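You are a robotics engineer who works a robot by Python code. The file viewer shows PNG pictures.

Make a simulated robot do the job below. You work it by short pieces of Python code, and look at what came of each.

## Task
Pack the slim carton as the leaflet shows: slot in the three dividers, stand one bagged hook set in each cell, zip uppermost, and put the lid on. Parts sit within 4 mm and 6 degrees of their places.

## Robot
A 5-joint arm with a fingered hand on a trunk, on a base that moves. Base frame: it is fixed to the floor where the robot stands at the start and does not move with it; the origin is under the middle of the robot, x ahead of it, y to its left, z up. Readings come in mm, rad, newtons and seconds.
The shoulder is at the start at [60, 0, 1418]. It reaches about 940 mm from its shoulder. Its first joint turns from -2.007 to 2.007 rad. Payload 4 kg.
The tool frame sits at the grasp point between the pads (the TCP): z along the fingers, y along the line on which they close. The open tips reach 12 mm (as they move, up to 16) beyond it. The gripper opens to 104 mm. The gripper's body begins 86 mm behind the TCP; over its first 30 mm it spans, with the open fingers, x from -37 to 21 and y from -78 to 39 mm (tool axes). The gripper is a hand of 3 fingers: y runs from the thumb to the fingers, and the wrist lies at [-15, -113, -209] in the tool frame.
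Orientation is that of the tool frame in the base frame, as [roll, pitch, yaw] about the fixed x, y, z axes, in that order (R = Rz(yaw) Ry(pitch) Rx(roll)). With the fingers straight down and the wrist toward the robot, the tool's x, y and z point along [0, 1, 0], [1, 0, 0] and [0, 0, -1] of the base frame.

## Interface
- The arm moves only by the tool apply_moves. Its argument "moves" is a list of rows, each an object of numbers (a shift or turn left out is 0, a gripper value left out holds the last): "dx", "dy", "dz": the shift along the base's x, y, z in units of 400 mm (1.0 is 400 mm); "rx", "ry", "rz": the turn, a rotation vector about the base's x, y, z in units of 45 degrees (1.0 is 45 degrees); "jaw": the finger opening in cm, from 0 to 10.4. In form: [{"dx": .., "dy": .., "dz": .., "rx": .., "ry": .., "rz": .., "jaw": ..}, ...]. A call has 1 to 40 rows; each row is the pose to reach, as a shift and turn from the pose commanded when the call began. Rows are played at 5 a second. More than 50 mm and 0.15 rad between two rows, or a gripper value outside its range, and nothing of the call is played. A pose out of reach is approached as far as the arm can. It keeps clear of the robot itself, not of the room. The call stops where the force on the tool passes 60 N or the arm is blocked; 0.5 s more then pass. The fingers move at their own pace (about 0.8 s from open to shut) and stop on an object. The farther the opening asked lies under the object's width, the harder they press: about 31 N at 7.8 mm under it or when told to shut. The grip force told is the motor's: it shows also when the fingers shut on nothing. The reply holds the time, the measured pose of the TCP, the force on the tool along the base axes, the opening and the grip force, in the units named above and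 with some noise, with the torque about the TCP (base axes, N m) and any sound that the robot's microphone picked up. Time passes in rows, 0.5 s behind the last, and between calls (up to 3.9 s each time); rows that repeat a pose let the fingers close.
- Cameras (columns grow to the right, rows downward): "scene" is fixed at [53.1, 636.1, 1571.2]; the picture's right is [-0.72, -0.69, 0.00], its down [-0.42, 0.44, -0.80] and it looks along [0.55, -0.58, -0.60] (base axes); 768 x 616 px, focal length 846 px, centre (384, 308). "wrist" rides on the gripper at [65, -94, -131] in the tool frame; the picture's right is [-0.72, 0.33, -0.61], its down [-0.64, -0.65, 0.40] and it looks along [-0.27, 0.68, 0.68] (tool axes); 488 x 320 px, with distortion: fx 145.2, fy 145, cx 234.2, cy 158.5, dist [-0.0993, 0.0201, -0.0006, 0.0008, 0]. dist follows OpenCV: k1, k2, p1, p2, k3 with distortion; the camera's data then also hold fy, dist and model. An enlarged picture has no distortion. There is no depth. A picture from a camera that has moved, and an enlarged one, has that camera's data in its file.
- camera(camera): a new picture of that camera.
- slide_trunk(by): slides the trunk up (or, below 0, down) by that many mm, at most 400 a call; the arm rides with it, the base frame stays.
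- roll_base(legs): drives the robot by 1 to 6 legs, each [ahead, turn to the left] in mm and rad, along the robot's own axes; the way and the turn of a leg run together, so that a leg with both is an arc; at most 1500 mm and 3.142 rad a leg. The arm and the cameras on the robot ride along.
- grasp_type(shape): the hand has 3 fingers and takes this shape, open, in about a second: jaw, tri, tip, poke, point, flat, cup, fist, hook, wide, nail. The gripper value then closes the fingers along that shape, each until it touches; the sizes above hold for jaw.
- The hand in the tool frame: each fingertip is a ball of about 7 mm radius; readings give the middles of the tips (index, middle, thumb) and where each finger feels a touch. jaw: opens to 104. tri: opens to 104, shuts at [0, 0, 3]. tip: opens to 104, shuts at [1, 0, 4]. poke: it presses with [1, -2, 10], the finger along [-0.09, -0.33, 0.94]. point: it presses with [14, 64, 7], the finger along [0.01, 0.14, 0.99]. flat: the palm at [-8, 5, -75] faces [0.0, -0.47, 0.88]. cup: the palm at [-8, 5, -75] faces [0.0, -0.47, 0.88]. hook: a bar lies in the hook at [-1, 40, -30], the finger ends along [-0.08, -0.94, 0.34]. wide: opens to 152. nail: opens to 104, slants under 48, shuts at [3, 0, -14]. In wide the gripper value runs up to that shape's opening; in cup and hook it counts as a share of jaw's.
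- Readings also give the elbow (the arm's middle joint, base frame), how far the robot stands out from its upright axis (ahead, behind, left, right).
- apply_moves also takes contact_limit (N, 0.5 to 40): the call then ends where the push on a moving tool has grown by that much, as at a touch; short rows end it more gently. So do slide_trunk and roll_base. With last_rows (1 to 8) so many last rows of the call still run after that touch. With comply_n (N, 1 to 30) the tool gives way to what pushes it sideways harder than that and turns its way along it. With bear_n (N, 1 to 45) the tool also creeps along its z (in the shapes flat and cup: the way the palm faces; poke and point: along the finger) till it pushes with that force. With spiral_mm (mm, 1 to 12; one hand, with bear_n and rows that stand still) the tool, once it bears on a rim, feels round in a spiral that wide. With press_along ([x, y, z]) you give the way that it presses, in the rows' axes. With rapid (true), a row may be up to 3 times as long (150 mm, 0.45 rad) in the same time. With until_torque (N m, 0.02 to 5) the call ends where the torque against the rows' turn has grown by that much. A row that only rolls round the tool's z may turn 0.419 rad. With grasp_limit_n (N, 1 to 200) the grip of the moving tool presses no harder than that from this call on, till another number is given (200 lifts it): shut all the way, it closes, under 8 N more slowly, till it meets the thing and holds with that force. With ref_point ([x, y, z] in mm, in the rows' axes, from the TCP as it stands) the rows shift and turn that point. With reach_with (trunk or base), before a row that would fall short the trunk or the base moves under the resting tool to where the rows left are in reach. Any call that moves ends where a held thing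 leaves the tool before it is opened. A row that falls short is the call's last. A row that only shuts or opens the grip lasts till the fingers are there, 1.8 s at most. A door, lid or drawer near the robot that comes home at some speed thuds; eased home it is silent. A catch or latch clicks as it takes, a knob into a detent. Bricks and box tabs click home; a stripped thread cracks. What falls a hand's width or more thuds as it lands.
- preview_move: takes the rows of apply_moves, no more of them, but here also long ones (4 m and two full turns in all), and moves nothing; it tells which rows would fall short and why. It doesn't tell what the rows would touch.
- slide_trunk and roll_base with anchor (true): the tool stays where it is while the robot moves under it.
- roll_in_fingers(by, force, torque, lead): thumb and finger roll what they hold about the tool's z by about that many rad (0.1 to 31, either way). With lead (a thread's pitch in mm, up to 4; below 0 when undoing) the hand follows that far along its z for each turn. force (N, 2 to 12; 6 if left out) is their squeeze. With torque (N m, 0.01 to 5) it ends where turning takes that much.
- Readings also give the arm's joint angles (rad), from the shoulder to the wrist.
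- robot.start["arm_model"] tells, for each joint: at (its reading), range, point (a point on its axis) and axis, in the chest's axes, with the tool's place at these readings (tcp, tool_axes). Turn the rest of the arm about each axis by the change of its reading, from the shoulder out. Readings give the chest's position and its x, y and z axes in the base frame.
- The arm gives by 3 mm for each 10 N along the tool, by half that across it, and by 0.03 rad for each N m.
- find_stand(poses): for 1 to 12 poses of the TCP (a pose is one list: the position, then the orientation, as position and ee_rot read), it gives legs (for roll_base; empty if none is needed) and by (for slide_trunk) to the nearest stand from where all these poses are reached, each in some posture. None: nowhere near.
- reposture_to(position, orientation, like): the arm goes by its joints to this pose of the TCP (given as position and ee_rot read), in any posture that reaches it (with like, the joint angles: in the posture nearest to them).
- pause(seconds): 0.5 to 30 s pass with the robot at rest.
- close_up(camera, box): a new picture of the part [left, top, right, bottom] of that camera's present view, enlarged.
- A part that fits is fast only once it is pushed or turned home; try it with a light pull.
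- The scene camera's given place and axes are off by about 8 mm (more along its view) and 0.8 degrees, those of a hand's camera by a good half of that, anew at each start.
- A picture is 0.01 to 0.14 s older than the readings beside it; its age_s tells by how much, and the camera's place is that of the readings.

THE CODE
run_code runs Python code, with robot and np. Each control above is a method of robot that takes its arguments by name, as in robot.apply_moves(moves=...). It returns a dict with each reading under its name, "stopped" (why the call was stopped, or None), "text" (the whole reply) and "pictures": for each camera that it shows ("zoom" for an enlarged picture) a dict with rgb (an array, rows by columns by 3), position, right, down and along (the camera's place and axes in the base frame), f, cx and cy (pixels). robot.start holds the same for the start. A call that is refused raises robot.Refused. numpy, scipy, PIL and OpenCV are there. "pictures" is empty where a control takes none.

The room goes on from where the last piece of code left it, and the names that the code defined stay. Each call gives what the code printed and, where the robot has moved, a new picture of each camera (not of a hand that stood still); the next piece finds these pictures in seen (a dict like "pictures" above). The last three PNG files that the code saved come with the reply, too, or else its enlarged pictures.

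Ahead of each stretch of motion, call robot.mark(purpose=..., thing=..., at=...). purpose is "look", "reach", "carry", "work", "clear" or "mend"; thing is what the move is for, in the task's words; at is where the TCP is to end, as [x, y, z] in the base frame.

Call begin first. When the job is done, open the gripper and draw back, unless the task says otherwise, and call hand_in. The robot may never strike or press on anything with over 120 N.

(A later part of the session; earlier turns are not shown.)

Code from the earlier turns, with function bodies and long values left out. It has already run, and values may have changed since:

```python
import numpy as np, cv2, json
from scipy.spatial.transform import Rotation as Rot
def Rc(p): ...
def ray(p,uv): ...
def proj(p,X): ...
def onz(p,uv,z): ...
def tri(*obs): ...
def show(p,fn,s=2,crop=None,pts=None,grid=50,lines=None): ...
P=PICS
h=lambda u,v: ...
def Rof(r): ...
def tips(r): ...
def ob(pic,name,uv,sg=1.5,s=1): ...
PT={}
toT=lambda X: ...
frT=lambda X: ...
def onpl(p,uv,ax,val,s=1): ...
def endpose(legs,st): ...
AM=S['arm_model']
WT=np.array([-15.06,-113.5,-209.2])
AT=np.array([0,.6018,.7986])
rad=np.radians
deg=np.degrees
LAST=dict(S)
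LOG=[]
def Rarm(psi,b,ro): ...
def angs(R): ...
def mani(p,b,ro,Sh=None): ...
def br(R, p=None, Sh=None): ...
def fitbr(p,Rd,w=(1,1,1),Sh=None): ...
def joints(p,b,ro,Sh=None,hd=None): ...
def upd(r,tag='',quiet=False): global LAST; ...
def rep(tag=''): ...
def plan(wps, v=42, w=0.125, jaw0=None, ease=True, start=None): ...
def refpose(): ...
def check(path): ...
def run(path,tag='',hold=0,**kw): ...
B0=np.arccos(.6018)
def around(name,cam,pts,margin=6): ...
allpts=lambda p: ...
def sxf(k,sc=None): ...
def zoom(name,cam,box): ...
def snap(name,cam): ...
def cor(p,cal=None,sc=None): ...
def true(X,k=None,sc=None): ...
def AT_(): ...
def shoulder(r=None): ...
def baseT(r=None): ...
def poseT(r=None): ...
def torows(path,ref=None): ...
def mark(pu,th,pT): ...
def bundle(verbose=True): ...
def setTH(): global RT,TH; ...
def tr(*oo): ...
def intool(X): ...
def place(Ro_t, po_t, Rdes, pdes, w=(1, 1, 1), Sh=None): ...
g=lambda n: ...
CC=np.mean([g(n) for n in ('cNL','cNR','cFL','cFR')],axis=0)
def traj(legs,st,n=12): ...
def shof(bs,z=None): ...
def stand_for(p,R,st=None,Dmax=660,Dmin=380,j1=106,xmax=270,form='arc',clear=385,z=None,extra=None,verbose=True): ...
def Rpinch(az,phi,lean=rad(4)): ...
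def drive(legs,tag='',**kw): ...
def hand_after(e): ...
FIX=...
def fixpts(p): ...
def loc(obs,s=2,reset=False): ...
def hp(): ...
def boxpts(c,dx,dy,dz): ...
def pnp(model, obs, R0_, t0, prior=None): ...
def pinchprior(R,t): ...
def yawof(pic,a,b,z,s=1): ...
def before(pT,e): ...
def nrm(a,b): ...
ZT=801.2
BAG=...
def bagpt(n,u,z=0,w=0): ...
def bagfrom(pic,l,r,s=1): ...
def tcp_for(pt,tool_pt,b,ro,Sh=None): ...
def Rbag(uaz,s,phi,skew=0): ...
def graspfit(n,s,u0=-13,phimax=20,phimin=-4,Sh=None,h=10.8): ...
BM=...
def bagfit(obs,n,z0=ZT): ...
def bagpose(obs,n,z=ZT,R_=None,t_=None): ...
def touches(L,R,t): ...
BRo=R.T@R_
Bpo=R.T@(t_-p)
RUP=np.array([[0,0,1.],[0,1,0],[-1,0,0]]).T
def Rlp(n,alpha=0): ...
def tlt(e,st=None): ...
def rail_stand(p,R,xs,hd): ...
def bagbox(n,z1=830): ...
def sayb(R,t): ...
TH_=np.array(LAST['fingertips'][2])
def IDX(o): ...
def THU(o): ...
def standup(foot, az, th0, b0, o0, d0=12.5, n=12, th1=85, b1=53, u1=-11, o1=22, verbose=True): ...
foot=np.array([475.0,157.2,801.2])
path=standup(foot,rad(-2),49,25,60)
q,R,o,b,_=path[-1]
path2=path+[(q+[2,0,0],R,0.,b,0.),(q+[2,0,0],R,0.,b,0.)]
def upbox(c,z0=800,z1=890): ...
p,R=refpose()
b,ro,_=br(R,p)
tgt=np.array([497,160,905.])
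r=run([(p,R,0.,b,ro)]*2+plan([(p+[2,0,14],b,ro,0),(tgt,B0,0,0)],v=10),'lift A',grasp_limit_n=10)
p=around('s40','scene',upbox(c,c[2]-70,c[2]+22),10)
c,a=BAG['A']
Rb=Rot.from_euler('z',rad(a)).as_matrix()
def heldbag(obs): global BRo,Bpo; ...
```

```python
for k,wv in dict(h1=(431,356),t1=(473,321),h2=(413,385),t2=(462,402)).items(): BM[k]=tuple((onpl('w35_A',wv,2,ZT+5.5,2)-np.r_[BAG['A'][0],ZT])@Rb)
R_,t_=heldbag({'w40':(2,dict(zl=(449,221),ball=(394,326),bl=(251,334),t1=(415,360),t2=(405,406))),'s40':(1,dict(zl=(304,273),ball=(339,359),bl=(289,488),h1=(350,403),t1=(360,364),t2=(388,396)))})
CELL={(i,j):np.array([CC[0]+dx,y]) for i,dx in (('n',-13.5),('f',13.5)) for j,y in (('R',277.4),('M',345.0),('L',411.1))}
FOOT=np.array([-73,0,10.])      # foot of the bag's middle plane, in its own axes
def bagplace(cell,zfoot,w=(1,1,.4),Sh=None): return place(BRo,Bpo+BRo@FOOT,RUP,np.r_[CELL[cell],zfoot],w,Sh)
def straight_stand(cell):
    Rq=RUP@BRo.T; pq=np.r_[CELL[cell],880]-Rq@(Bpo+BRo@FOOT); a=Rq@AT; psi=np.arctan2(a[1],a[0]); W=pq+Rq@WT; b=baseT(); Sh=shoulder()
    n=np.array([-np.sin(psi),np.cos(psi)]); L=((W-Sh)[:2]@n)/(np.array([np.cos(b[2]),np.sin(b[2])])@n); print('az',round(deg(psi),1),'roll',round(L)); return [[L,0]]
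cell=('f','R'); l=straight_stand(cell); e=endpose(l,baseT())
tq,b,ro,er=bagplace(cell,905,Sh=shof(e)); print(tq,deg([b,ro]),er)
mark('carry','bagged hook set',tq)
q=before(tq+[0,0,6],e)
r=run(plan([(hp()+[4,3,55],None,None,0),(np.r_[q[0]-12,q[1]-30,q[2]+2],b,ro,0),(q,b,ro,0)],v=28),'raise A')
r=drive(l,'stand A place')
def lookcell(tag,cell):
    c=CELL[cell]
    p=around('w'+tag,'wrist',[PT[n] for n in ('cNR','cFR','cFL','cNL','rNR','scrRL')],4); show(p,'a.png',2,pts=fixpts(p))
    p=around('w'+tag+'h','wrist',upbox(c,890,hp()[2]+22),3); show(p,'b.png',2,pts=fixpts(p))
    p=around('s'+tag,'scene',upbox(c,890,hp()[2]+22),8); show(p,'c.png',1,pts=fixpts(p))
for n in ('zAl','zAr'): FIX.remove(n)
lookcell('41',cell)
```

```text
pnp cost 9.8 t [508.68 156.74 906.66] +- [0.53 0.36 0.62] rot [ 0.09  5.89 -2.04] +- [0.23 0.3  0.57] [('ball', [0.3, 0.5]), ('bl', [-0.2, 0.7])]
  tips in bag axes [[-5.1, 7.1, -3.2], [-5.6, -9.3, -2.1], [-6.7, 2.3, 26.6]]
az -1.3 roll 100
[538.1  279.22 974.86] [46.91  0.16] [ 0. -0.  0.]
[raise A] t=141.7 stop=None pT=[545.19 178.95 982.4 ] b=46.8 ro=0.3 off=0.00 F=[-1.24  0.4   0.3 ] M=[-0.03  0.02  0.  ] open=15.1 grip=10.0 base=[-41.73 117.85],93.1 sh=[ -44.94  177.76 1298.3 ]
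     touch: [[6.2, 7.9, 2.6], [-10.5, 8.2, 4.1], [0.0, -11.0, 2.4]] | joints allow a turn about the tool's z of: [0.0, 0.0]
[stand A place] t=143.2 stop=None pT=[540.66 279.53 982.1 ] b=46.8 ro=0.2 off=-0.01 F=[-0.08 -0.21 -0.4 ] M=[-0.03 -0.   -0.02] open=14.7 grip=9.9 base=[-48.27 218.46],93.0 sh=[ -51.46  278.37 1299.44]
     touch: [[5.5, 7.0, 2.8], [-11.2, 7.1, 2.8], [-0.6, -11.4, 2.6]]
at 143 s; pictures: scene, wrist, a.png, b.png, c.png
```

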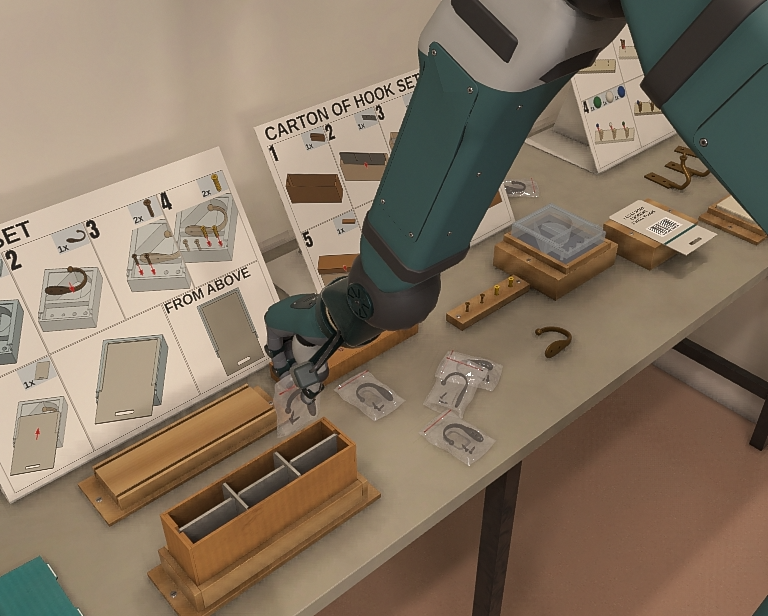

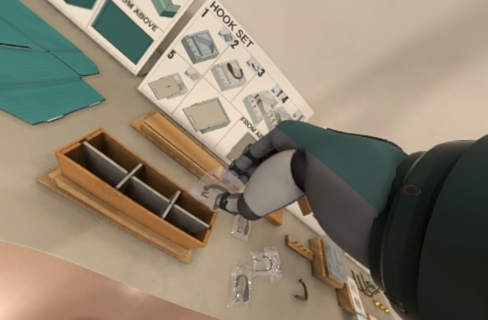

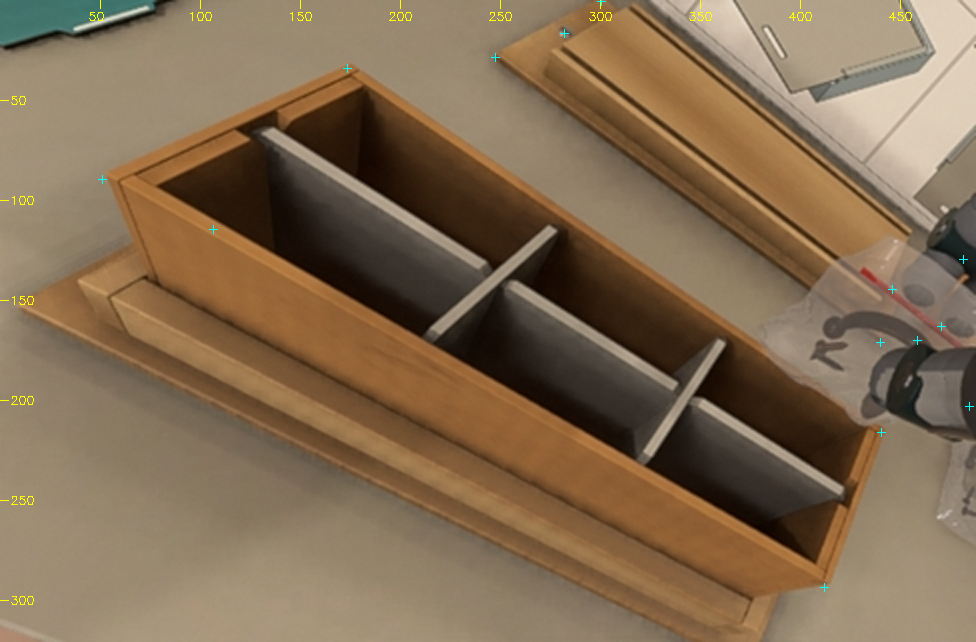

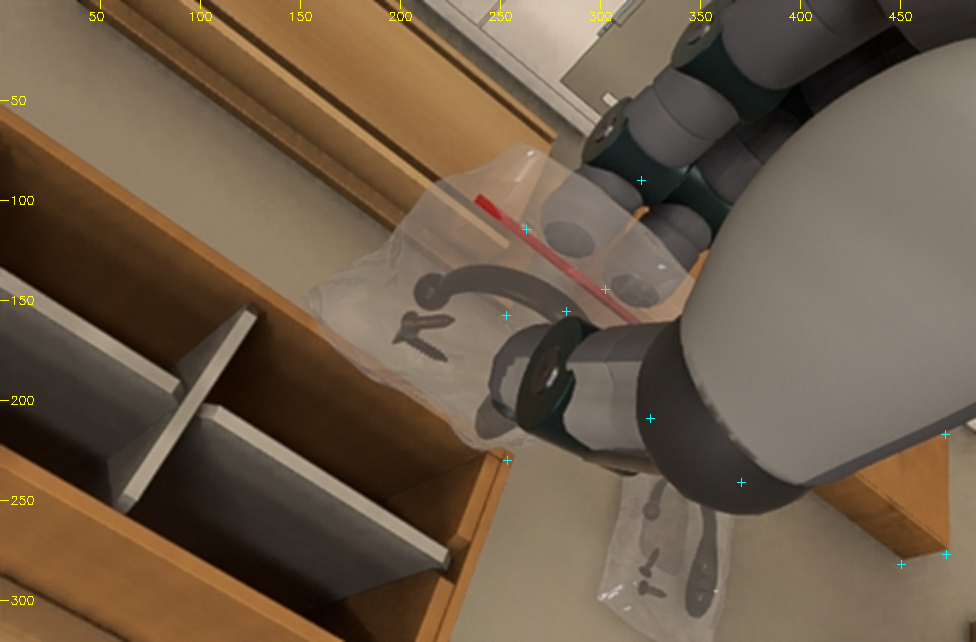

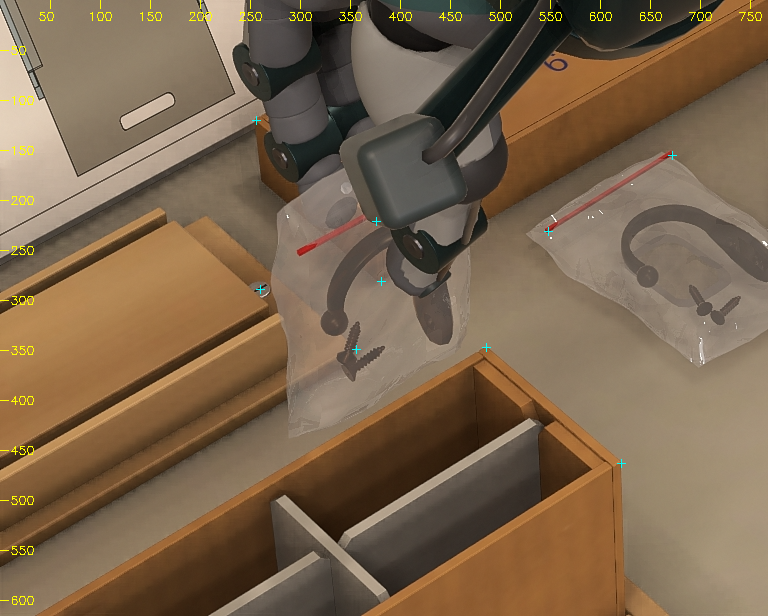

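```python
import inspect
loc({'w41':dict(cNL=(107,177),cFL=(353,65),cNR=(826,585),cFR=(881,428),rNL=(495,56),scrRL=(563,33)),'w41h':dict(cFR=(511,453))})
R_,t_=heldbag({'w41h':(2,dict(zl=(477,197),ball=(431,291),bl=(308,292),t1=(454,320),t2=(448,361),tl=(524,142))),'s41':(1,dict(zl=(298,253),ball=(334,322),bl=(288,437),t1=(357,322),t2=(384,347)))})
print(t_+R_@FOOT, CELL[('f','R')])
for z in (905,880,840): 
    o=bagplace(('f','R'),z); print(o[0],deg(o[1]),deg(o[2]),o[3])
rep()
show(P['w41h'],'a.png',2,pts=np.r_[fixpts(P['w41h']),proj(cor(P['w41h']),frT(np.array([R_@np.array(v)+t_ for v in BM.values()])))])
show(P['s41'],'b.png',1,pts=np.r_[fixpts(P['s41']),proj(cor(P['s41']),frT(np.array([R_@np.array(v)+t_ for v in BM.values()])))])
```

```text
loc cost 4.5 tcp moved by [-1.28  0.5   0.  ] dyaw -0.14 +- 0.16 [('cNL', [0.3, -0.1]), ('cFL', [-1.1, 0.8]), ('cNR', [-0.0, -1.1]), ('cFR', [0.3, 0.2]), ('rNL', [0.1, -0.1]), ('scrRL', [1.0, -0.8]), ('cFR', [-0.4, 0.5])]
pnp cost 14.6 t [551.12 277.1  983.88] +- [0.76 0.42 0.78] rot [-1.43 -2.39  0.25] +- [0.24 0.32 0.58] [('zl', [-0.5, 0.8]), ('ball', [0.6, 0.3]), ('tl', [0.9, -0.5])]
  tips in bag axes [[-3.7, 7.3, -0.8], [-4.1, -6.9, 0.6], [-4.5, 3.9, 28.4]]
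[544.17 275.23 910.55] [539.37 277.4 ]
[537.64 280.73 976.76] 49.18742071032912 1.9352857808483892 [-0.22  0.   -1.09]
[537.64 280.73 951.76] 49.18742071032912 1.9352857808483892 [-0.22  0.   -1.09]
[537.64 280.73 911.76] 49.18742071032912 1.9352857808483892 [-0.22  0.   -1.09]
[] t=143.2 stop=None pT=[539.38 280.03 982.1 ] b=46.8 ro=0.2 off=-0.01 F=[-0.08 -0.21 -0.4 ] M=[-0.03 -0.   -0.02] open=14.7 grip=9.9 base=[-49.7  220.44],92.9 sh=[ -52.74  280.37 1299.44]
     touch: [[5.5, 7.0, 2.8], [-11.2, 7.1, 2.8], [-0.6, -11.4, 2.6]]
at 143 s; pictures: a.png, b.png
```

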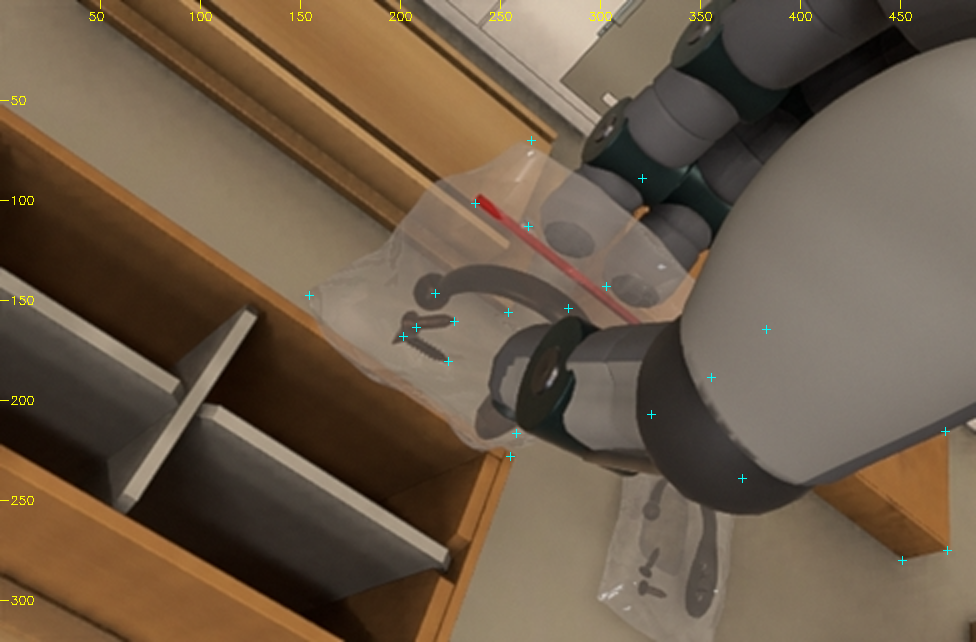

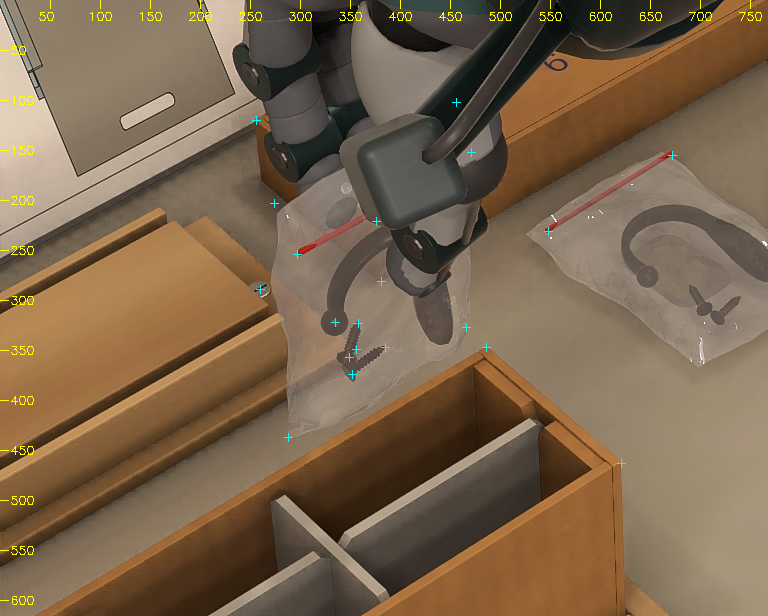

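```python
cell=('f','R')
b_,ro_=rad(49.2),rad(1.8)
pe=np.array([538.4,280.7,974.]); pf=np.array([538.6,280.7,909.5])
path=plan([(pe,b_,ro_,0),(np.r_[pe[:2],955],b_,ro_,0),(pf,b_,ro_,0)],v=7,ease=False)
check(path)
mark('carry','bagged hook set',pf)
r=run(path,'A in',contact_limit=4)
p=around('w42','wrist',upbox(CELL[cell],880,935),8); show(p,'a.png',2,pts=fixpts(p))
p=around('s42','scene',upbox(CELL[cell],880,935),14); show(p,'b.png',1,pts=fixpts(p))
```

```text
rows 11 jmin [ 1.65  0.88  1.76 -0.38  0.03] jmax [ 1.65  1.06  1.84 -0.3   0.03]
   preview: every row is in reach
fingertips at the last pose, as now bent (base frame): [[574.0, 237.0, 906.0], [572.0, 222.0, 907.0], [544.0, 236.0, 905.0]]
[A in] t=146.5 stop=None pT=[538.4  278.55 910.1 ] b=49.2 ro=1.8 off=-0.11 F=[ 0.22 -0.18 -0.2 ] M=[-0.03 -0.05 -0.02] open=13.1 grip=9.7 base=[-49.21 219.28],92.9 sh=[ -52.24  279.21 1299.1 ]
     touch: [[6.0, 7.0, 3.7], [-10.8, 6.8, 2.5], [-0.6, -12.0, 3.2]] | joints allow a turn about the tool's z of: [0.0, 0.0]
at 147 s; pictures: scene, wrist, a.png, b.png
```

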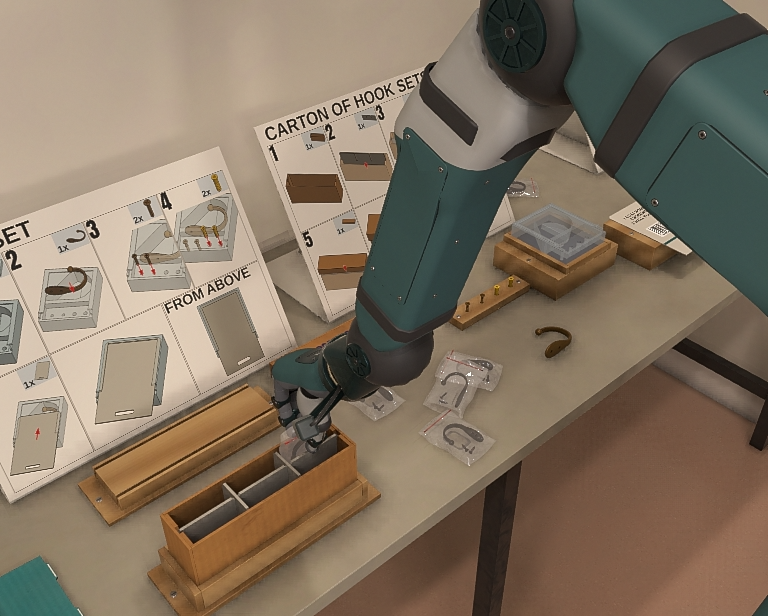

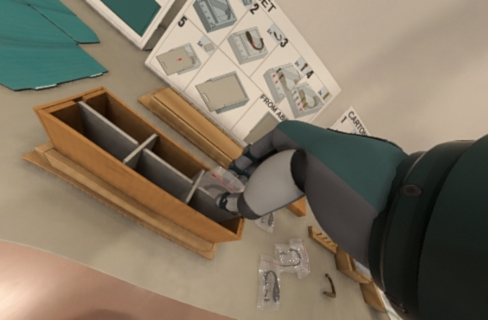

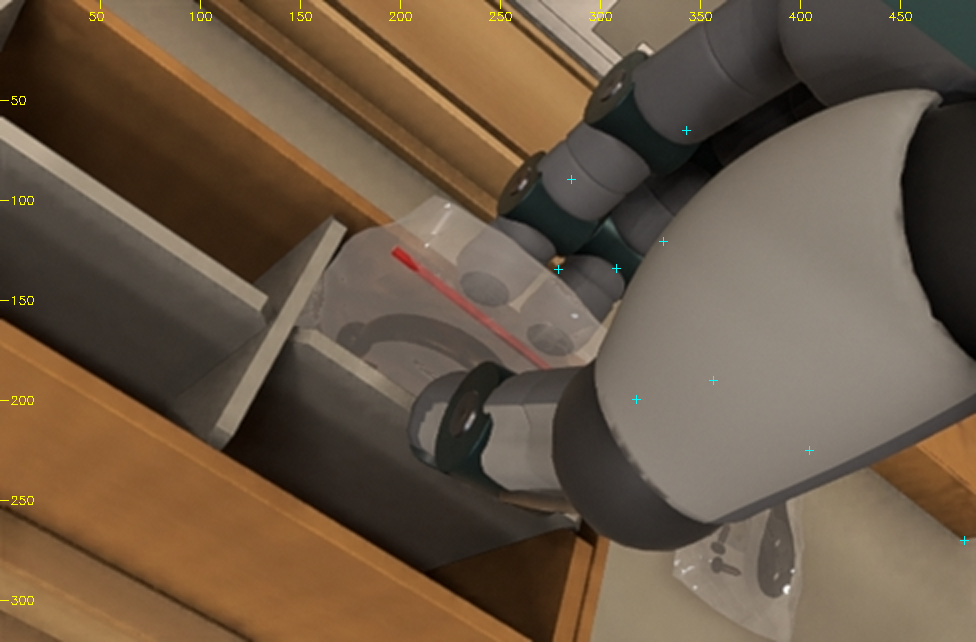

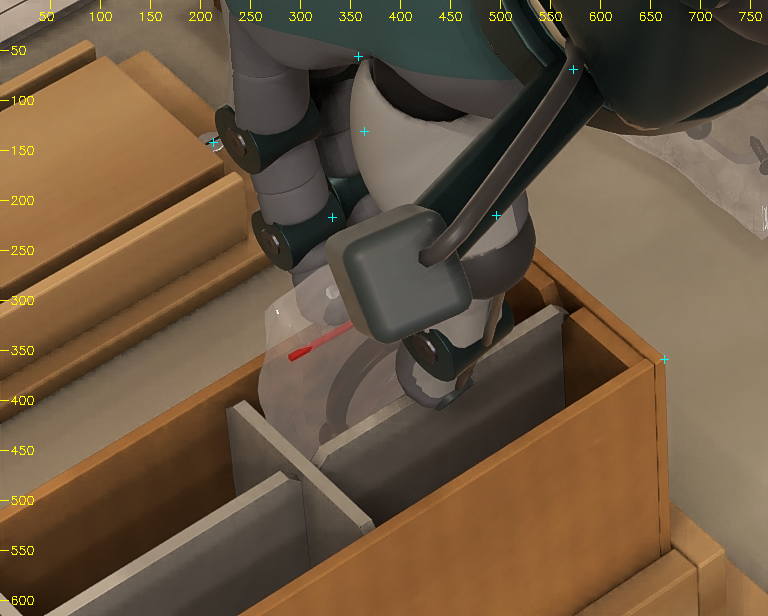

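```python
p0,R0=refpose(); b0,r0,_=br(R0,p0)
mark('clear','bagged hook set',p0+[0,0,55])
path=[(p0,R0,20.,b0,r0),(p0,R0,28.,b0,r0)]+plan([(p0+[0,0,15],b0,r0,34),(p0+[-4,0,55],rad(52),0,60)],v=25,jaw0=28)
r=run(path,'A rel')
p=around('w43','wrist',upbox(CELL[cell],870,900),12); show(p,'a.png',2,pts=fixpts(p))
p=around('s43','scene',upbox(CELL[cell],870,900),14); show(p,'b.png',1,pts=fixpts(p))
p=around('s43b','scene',np.r_[bagbox('B',820),bagbox('D',820),bagbox('C',820)],14); show(p,'c.png',1.5,pts=fixpts(p))
```

```text
[A rel] t=150.0 stop=None pT=[534.81 279.55 964.5 ] b=52.0 ro=0.2 off=1.39 F=[-0.06  0.7  -0.5 ] M=[-0.02  0.01 -0.04] open=57.9 grip=0.1 base=[-48.91 219.31],92.9 sh=[ -51.94  279.23 1299.21]
     joints allow a turn about the tool's z of: [0.0, 0.0]
at 150 s; pictures: scene, wrist, a.png, b.png, c.png
```

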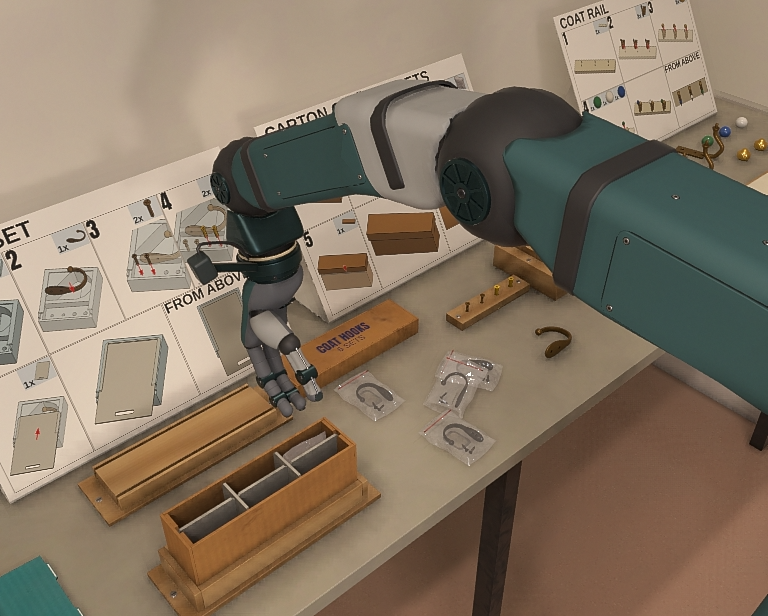

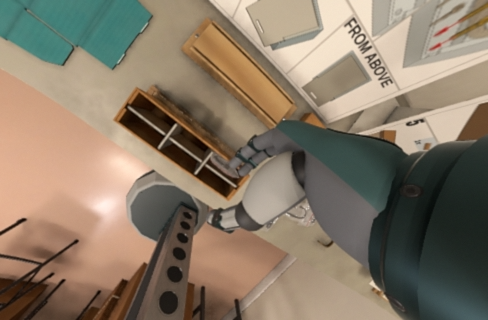

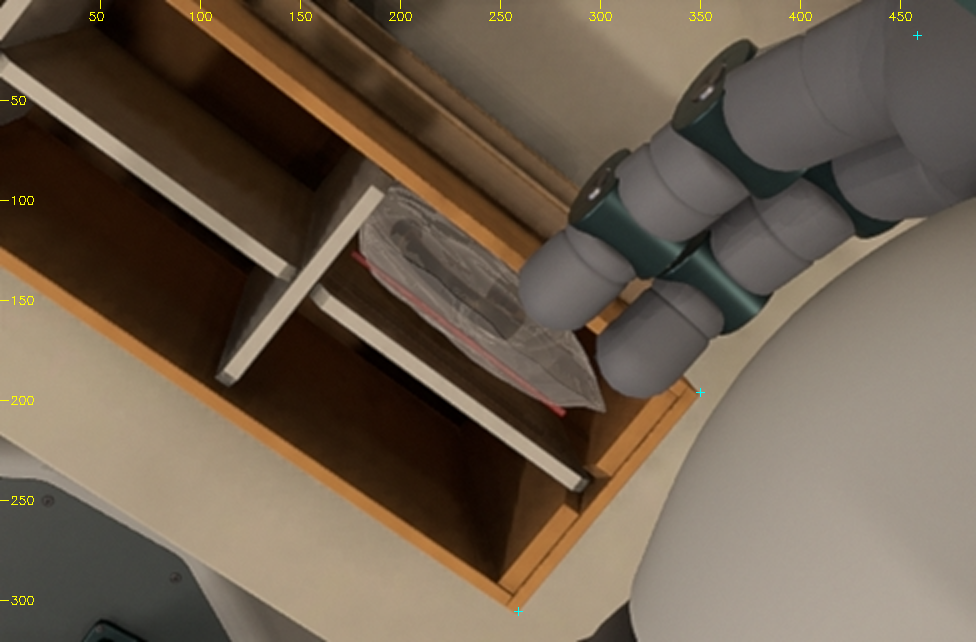

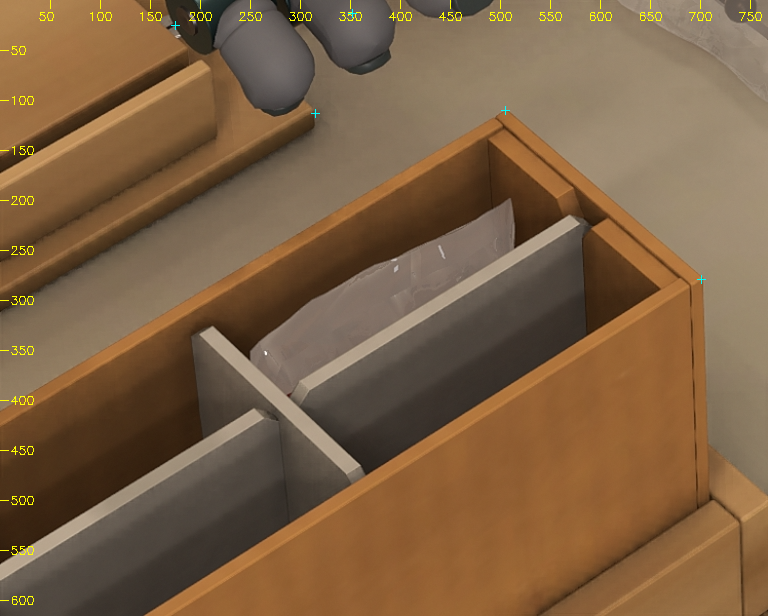

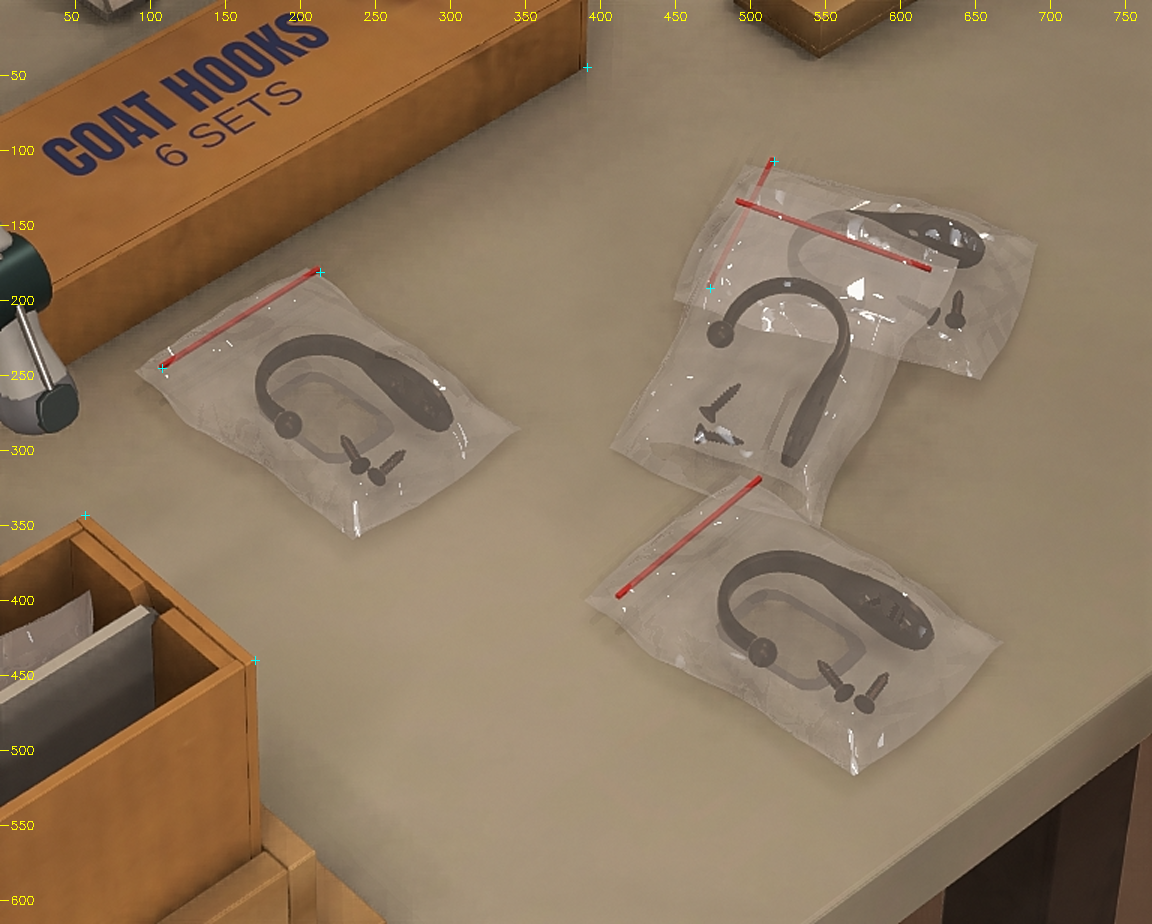

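```python
print(AT,WT); print(AM.keys()); print(AM['tool_axes'], AM['at'], AM['axis'])
Rdown=np.array([[0,1,0],[1,0,0],[0,0,-1.]]).T
R0=Rot.from_euler('y',-B0).as_matrix()@Rdown
print(R0, R0@AT)
keep=LAST
for tag,l in LOG[-4:]:
    LAST=l; p,R=poseT(); print(tag,deg(np.array(br(R,p))))
LAST=keep; rep()
```

```text
[0.  0.6 0.8] [ -15.06 -113.5  -209.2 ]
dict_keys(['at', 'range', 'point', 'axis', 'slides', 'tcp', 'tool_axes'])
[[-0.014, 0.9987, 0.048], [0.8814, -0.0104, 0.4722], [0.4721, 0.049, -0.8802]] [-0.03613, 1.68494, 0.0, 2.32809, 0.0, -2.0101, 0.05288] [[0.0, 0.0001, -1.0], [-0.0361, 0.9993, 0.0001], [0.0, 0.0, 0.0], [-0.0361, 0.9993, 0.0001], [0.0, 0.0, 0.0], [-0.0361, 0.9993, 0.0001], [0.9075, 0.0329, -0.4188]]
[[ 0.   0.6  0.8]
 [ 1.   0.   0. ]
 [ 0.   0.8 -0.6]] [1. 0. 0.]
raise A [46.84  0.33  0.  ]
stand A place [46.78  0.18 -0.01]
A in [49.17  1.79 -0.11]
A rel [101.23   2.11   0.01]
[] t=150.0 stop=None pT=[534.81 279.55 964.5 ] b=101.2 ro=2.1 off=0.01 F=[-0.06  0.7  -0.5 ] M=[-0.02  0.01 -0.04] open=57.9 grip=0.1 base=[-48.91 219.31],92.9 sh=[ -51.94  279.23 1299.21]
     joints allow a turn about the tool's z of: [0.0, 0.0]
at 150 s; pictures: none, as the robot has not moved
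```

```python
def hist(n):
    for tag,l in LOG[-n:]:
        print(tag,l['time'],np.round(toT(np.array(l['position'])),1),np.round(l['ee_rot'],3),l['opening'],l['finger_force'],np.round(toT(l['force']),1),[x for x in l['text'].split('\n') if x.startswith(('touch','fingertips'))])
hist(16)
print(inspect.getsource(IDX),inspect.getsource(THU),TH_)
print(bagfrom('s43b',(162,367),(318,270),1.5))
print(bagfrom('s43b',(617,597),(761,479),1.5))
print(bagfrom('s43b',(712,285),(772,161),1.5))
for uv in [(611,447),(820,526),(586,600),(856,775),(1002,643),(740,478)]: print(uv,onpl('s43b',uv,2,804.6,1.5))
```

```text
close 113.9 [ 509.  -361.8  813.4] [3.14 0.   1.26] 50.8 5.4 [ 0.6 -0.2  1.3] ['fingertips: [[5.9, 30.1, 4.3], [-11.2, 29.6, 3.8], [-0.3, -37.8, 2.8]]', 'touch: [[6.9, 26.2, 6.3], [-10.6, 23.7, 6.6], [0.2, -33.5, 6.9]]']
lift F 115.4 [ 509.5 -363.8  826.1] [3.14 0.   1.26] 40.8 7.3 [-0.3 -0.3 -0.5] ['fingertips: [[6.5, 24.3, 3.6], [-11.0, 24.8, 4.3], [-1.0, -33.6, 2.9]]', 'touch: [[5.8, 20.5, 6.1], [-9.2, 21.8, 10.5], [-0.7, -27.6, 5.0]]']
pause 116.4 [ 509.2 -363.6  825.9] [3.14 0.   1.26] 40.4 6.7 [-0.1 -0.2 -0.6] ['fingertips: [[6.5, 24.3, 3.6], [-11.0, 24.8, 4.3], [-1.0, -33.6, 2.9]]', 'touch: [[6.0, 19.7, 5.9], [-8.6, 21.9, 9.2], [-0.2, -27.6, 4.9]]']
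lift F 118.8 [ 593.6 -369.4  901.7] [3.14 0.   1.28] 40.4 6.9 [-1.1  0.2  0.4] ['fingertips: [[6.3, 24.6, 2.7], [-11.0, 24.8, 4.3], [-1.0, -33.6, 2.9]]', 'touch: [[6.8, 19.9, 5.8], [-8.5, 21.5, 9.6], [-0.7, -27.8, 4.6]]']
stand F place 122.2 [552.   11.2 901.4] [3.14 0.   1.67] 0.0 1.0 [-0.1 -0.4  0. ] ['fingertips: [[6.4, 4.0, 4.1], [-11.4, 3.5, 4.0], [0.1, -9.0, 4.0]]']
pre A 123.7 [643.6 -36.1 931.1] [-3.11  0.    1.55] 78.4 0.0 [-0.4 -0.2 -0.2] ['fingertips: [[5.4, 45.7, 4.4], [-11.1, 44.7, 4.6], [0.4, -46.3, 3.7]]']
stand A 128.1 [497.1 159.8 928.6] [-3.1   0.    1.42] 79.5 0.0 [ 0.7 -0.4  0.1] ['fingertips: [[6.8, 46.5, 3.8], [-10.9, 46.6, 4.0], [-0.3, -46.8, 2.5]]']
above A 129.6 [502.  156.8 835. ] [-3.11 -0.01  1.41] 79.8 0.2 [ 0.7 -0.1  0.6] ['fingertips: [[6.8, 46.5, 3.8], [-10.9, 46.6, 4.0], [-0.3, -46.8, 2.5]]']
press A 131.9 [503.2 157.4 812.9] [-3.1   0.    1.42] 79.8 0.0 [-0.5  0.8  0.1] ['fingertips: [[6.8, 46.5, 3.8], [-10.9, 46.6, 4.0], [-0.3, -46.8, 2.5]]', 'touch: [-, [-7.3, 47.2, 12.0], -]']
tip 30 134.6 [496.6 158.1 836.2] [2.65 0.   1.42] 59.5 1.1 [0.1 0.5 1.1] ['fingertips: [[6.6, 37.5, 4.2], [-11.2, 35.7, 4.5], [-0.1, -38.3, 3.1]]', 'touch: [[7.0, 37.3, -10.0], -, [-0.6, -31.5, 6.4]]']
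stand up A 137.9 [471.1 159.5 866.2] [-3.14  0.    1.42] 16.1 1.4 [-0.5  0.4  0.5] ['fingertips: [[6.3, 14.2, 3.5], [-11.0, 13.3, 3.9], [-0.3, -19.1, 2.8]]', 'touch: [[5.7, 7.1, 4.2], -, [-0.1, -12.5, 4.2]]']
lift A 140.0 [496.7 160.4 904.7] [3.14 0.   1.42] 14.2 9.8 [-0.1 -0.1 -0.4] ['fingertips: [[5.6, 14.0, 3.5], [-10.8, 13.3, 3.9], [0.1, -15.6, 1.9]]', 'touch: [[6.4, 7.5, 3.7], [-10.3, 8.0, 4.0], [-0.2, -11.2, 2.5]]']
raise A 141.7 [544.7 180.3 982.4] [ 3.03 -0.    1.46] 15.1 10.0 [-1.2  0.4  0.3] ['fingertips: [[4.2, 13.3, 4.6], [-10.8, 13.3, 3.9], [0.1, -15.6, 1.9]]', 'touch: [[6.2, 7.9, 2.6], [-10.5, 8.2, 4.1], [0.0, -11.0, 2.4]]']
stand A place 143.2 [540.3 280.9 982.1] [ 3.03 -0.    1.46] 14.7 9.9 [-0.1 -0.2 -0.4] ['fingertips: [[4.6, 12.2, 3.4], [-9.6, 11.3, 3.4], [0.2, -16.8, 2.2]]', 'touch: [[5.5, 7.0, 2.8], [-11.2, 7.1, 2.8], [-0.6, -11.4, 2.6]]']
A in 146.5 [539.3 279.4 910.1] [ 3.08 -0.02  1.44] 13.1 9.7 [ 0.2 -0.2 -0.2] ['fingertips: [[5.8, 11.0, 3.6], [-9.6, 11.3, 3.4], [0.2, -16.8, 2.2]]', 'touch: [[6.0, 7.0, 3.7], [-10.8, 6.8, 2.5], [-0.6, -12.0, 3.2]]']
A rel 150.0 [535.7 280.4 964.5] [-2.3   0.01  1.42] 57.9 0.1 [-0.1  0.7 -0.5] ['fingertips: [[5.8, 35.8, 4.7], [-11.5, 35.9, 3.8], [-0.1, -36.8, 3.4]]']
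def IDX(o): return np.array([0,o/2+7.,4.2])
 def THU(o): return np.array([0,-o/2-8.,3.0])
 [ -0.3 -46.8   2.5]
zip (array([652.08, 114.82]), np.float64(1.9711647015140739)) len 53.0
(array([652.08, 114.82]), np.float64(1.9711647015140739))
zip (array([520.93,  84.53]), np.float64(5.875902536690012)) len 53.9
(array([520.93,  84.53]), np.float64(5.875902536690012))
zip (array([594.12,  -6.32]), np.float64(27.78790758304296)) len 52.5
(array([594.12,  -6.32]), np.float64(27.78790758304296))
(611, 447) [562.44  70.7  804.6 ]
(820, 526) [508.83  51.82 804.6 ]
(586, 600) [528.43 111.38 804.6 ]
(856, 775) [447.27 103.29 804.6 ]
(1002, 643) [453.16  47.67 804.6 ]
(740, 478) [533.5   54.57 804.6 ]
at 150 s; pictures: none, as the robot has not moved
```

```python
BAG['B']=(np.array([520.9,84.5]),5.9); BAG['C']=(np.array([652.1,114.8]),1.9); BAG['D']=(np.array([594.1,-6.3]),27.7)
def grab_pose(n,u0=-70,az=None,w=0):
    az=rad(BAG[n][1] if az is None else az); R=Rarm(az,B0+rad(2),0); return bagpt(n,u0,ZT+9,w)-R@TH_,R
def roll_for(p,R):
    a=R@AT; psi=np.arctan2(a[1],a[0]); W=p+R@WT; b=baseT(); Sh=shoulder(); n=np.array([-np.sin(psi),np.cos(psi)])
    return [[((W-Sh)[:2]@n)/(np.array([np.cos(b[2]),np.sin(b[2])])@n),0]]
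def _():
    p,R=grab_pose('B'); legs=roll_for(p,R); e=traj(legs,baseT())[-1]; print(legs,e)
    pre=before(np.r_[p[:2],925],e); print(p,pre)
    path=plan([(np.r_[(hp()[:2]+pre[:2])/2,958],rad(75),0,70),(pre,B0+rad(2),0,78)],v=35,w=.13)
    check(path); print(min(q[0][2] for q in path))
    mark('reach','bagged hook set',p)
    run(path,'pre B'); drive(legs,'stand B')
    q=around('w44','wrist',[PT[n] for n in ('cNR','cFR','cNRb','lNL','lNLb','rNR','scrRR')]+list(frT(np.array([bagpt('B',-80,805,35),bagpt('B',-80,805,-35),bagpt('B',15,805,-35)]))),4); show(q,'a.png',2,pts=fixpts(q))
    q=around('s44','scene',np.r_[bagbox('B',820),frT(np.array([hp()+[50,0,0],hp()-[50,0,0]]))],14); show(q,'b.png',1.5,pts=fixpts(q))
_()
```

```text
[[np.float64(-267.7120512388088), 0]] [-35.38 -48.06   1.62]
[497.85  82.42 811.07] [484.33 349.79 925.  ]
rows 8 jmin [ 1.52  0.92  0.89 -0.32  0.  ] jmax [1.64 1.28 1.9  1.11 0.03]
   preview: every row is in reach
fingertips at the last pose, as now bent (base frame): [[548.0, 315.0, 920.0], [550.0, 298.0, 920.0], [475.0, 307.0, 923.0]]
925.0
[pre B] t=152.2 stop=None pT=[485.2  349.77 923.9 ] b=55.2 ro=-0.2 off=0.09 F=[-0.2  -0.02  0.2 ] M=[ 0.01 -0.01  0.03] open=76.9 grip=0.0 base=[-49.21 219.38],92.9 sh=[ -52.25  279.31 1299.1 ]
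     joints allow a turn about the tool's z of: [0.0, 0.0]
[stand B] t=154.4 stop=None pT=[497.79  82.19 924.4 ] b=55.2 ro=-0.3 off=0.11 F=[ 0.65 -0.55  0.1 ] M=[ 0.01 -0.02 -0.02] open=76.9 grip=0.0 base=[-35.94 -47.94],92.9 sh=[ -38.95   11.99 1298.72]
at 154 s; pictures: scene, wrist, a.png, b.png
```

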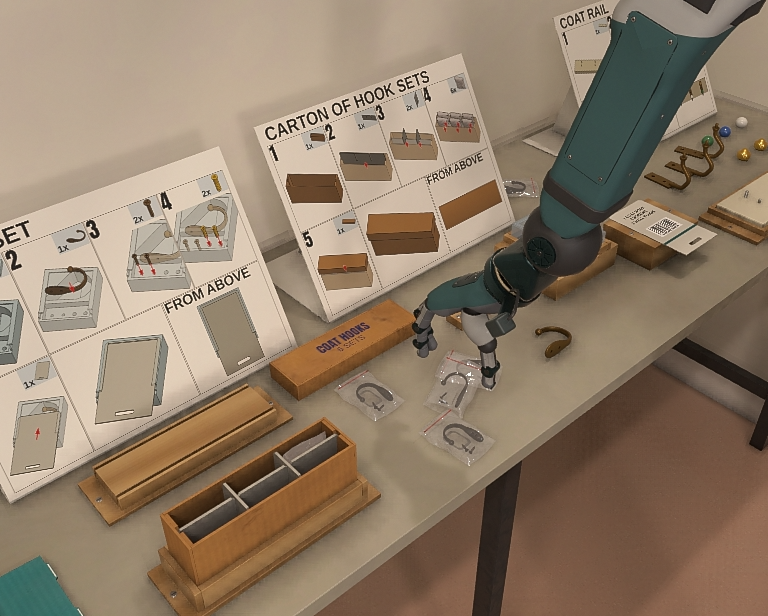

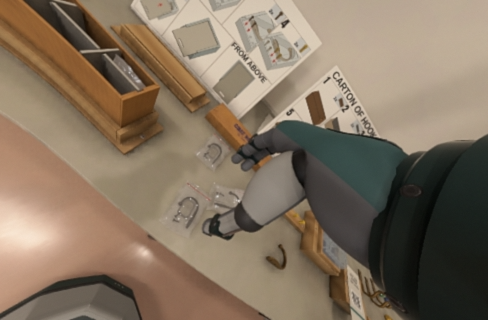

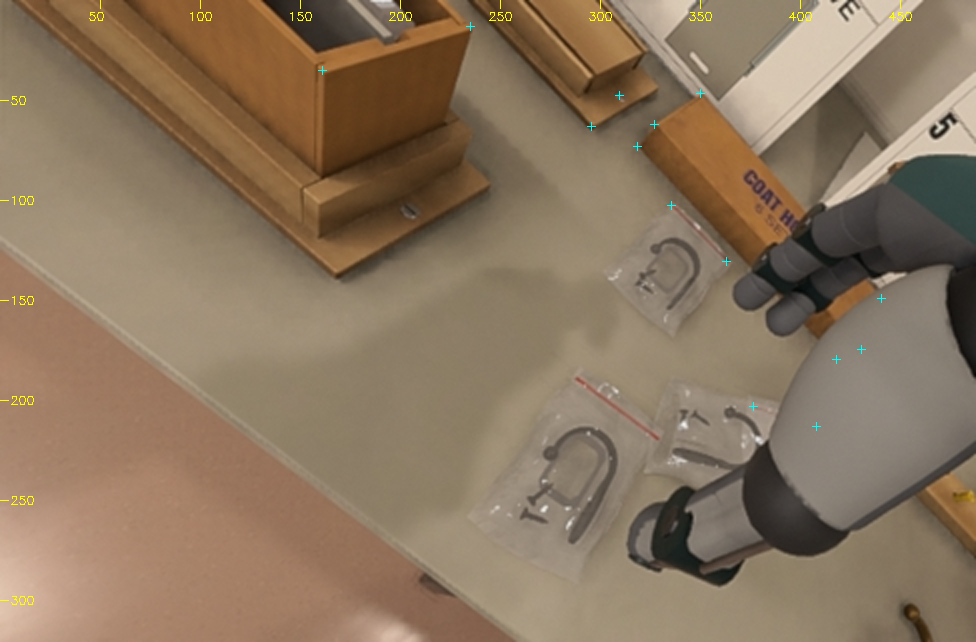

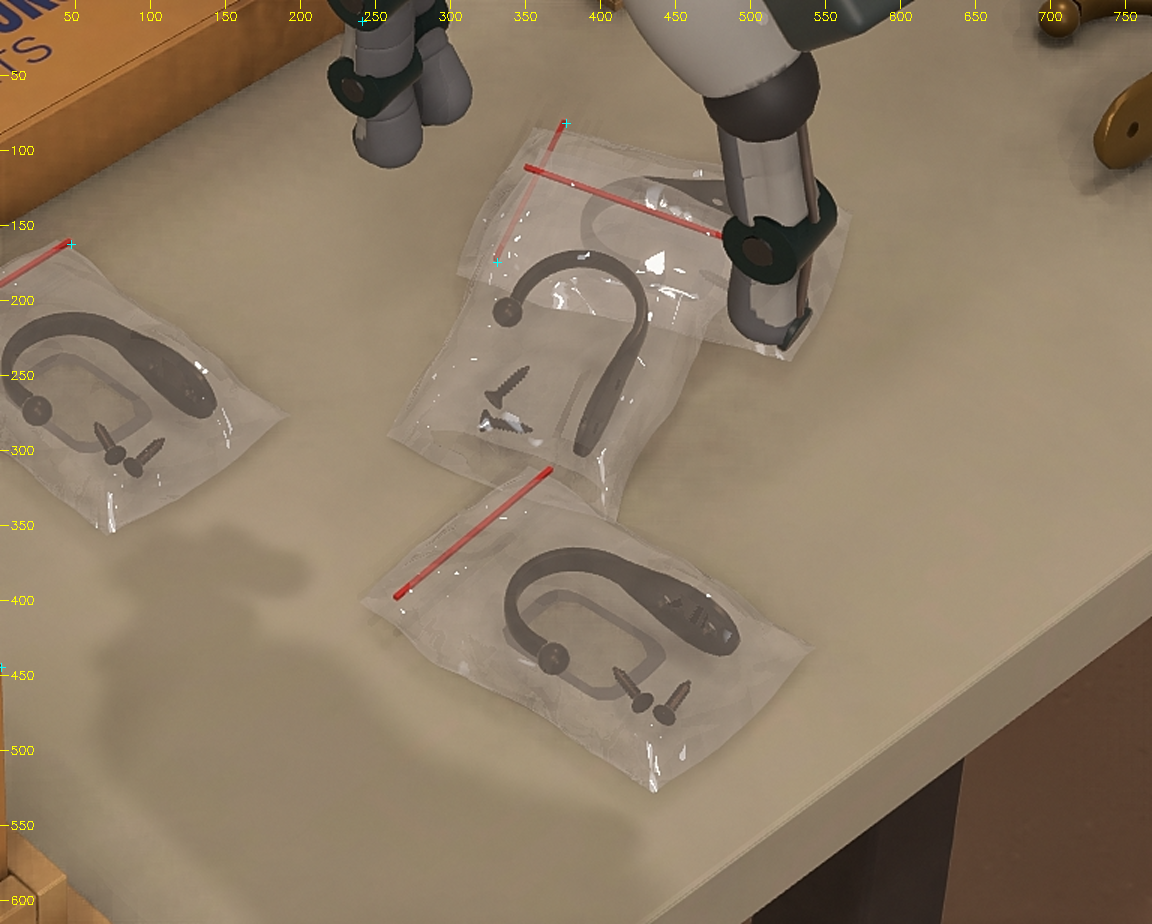

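```python
loc({'w44':dict(cNR=(316,65),cFR=(468,24),rNR=(595,126),lNLb=(640,146),lFL=(702,96),zCl=(673,204),zCr=(726,258))})
print(bagfrom('w44',(576,378),(659,439),2))
def _():
    zb=bagfrom('w44',(576,378),(659,439),2)
    BAG['B']=((BAG['B'][0]+zb[0])/2,5.9)
    b=B0+rad(2); p=tcp_for(bagpt('B',-69,ZT+9,1.5),TH_,b,0); print(p,deg(mani(p,b,0)[1]))
    path=plan([(np.r_[p[:2],880],b,0,78),(np.r_[p[:2],832],b,0,78)],v=35); check(path)
    mark('reach','bagged hook set',p)
    run(path,'above B')
    q=around('w45','wrist',bagbox('B',820),12); show(q,'a.png',2,pts=proj(cor(q),frT(np.array([bagpt('B',0,813.4,27),bagpt('B',0,813.4,-27)]))))
    q=around('s45','scene',bagbox('B',840),18); show(q,'b.png',1.5,pts=proj(cor(q),true(tips(LAST))))
_()
```

```text
loc cost 9.6 tcp moved by [ 2.66 -1.4   0.  ] dyaw 0.9 +- 0.27 [('cNR', [0.9, -0.2]), ('cFR', [0.3, -0.3]), ('rNR', [-1.8, -0.2]), ('lNLb', [-1.7, 0.4]), ('lFL', [0.1, -1.6]), ('zCl', [-1.3, 0.9]), ('zCr', [0.1, 3.1])]
zip (array([523.97,  81.44]), np.float64(7.310753476740524)) len 54.1
(array([523.97,  81.44]), np.float64(7.310753476740524))
zip (array([523.97,  81.44]), np.float64(7.310753476740524)) len 54.1
[500.11  83.41 811.07] 7.039222225242508
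rows 5 jmin [ 1.51  0.98  1.75 -0.42 -0.  ] jmax [ 1.52  1.2   1.88 -0.33  0.  ]
   preview: every row is in reach
fingertips at the last pose, as now bent (base frame): [[549.0, 52.0, 827.0], [550.0, 34.0, 827.0], [457.0, 43.0, 831.0]]
[above B] t=155.8 stop=None pT=[499.83  83.04 831.  ] b=55.2 ro=-0.2 off=0.24 F=[ 0.02 -0.2   0.1 ] M=[ 0.   -0.01  0.  ] open=77.0 grip=0.0 base=[-30.59 -56.37],93.8 sh=[ -34.54    3.51 1298.6 ]
     joints allow a turn about the tool's z of: [0.0, 0.0]
at 156 s; pictures: scene, wrist, a.png, b.png
```

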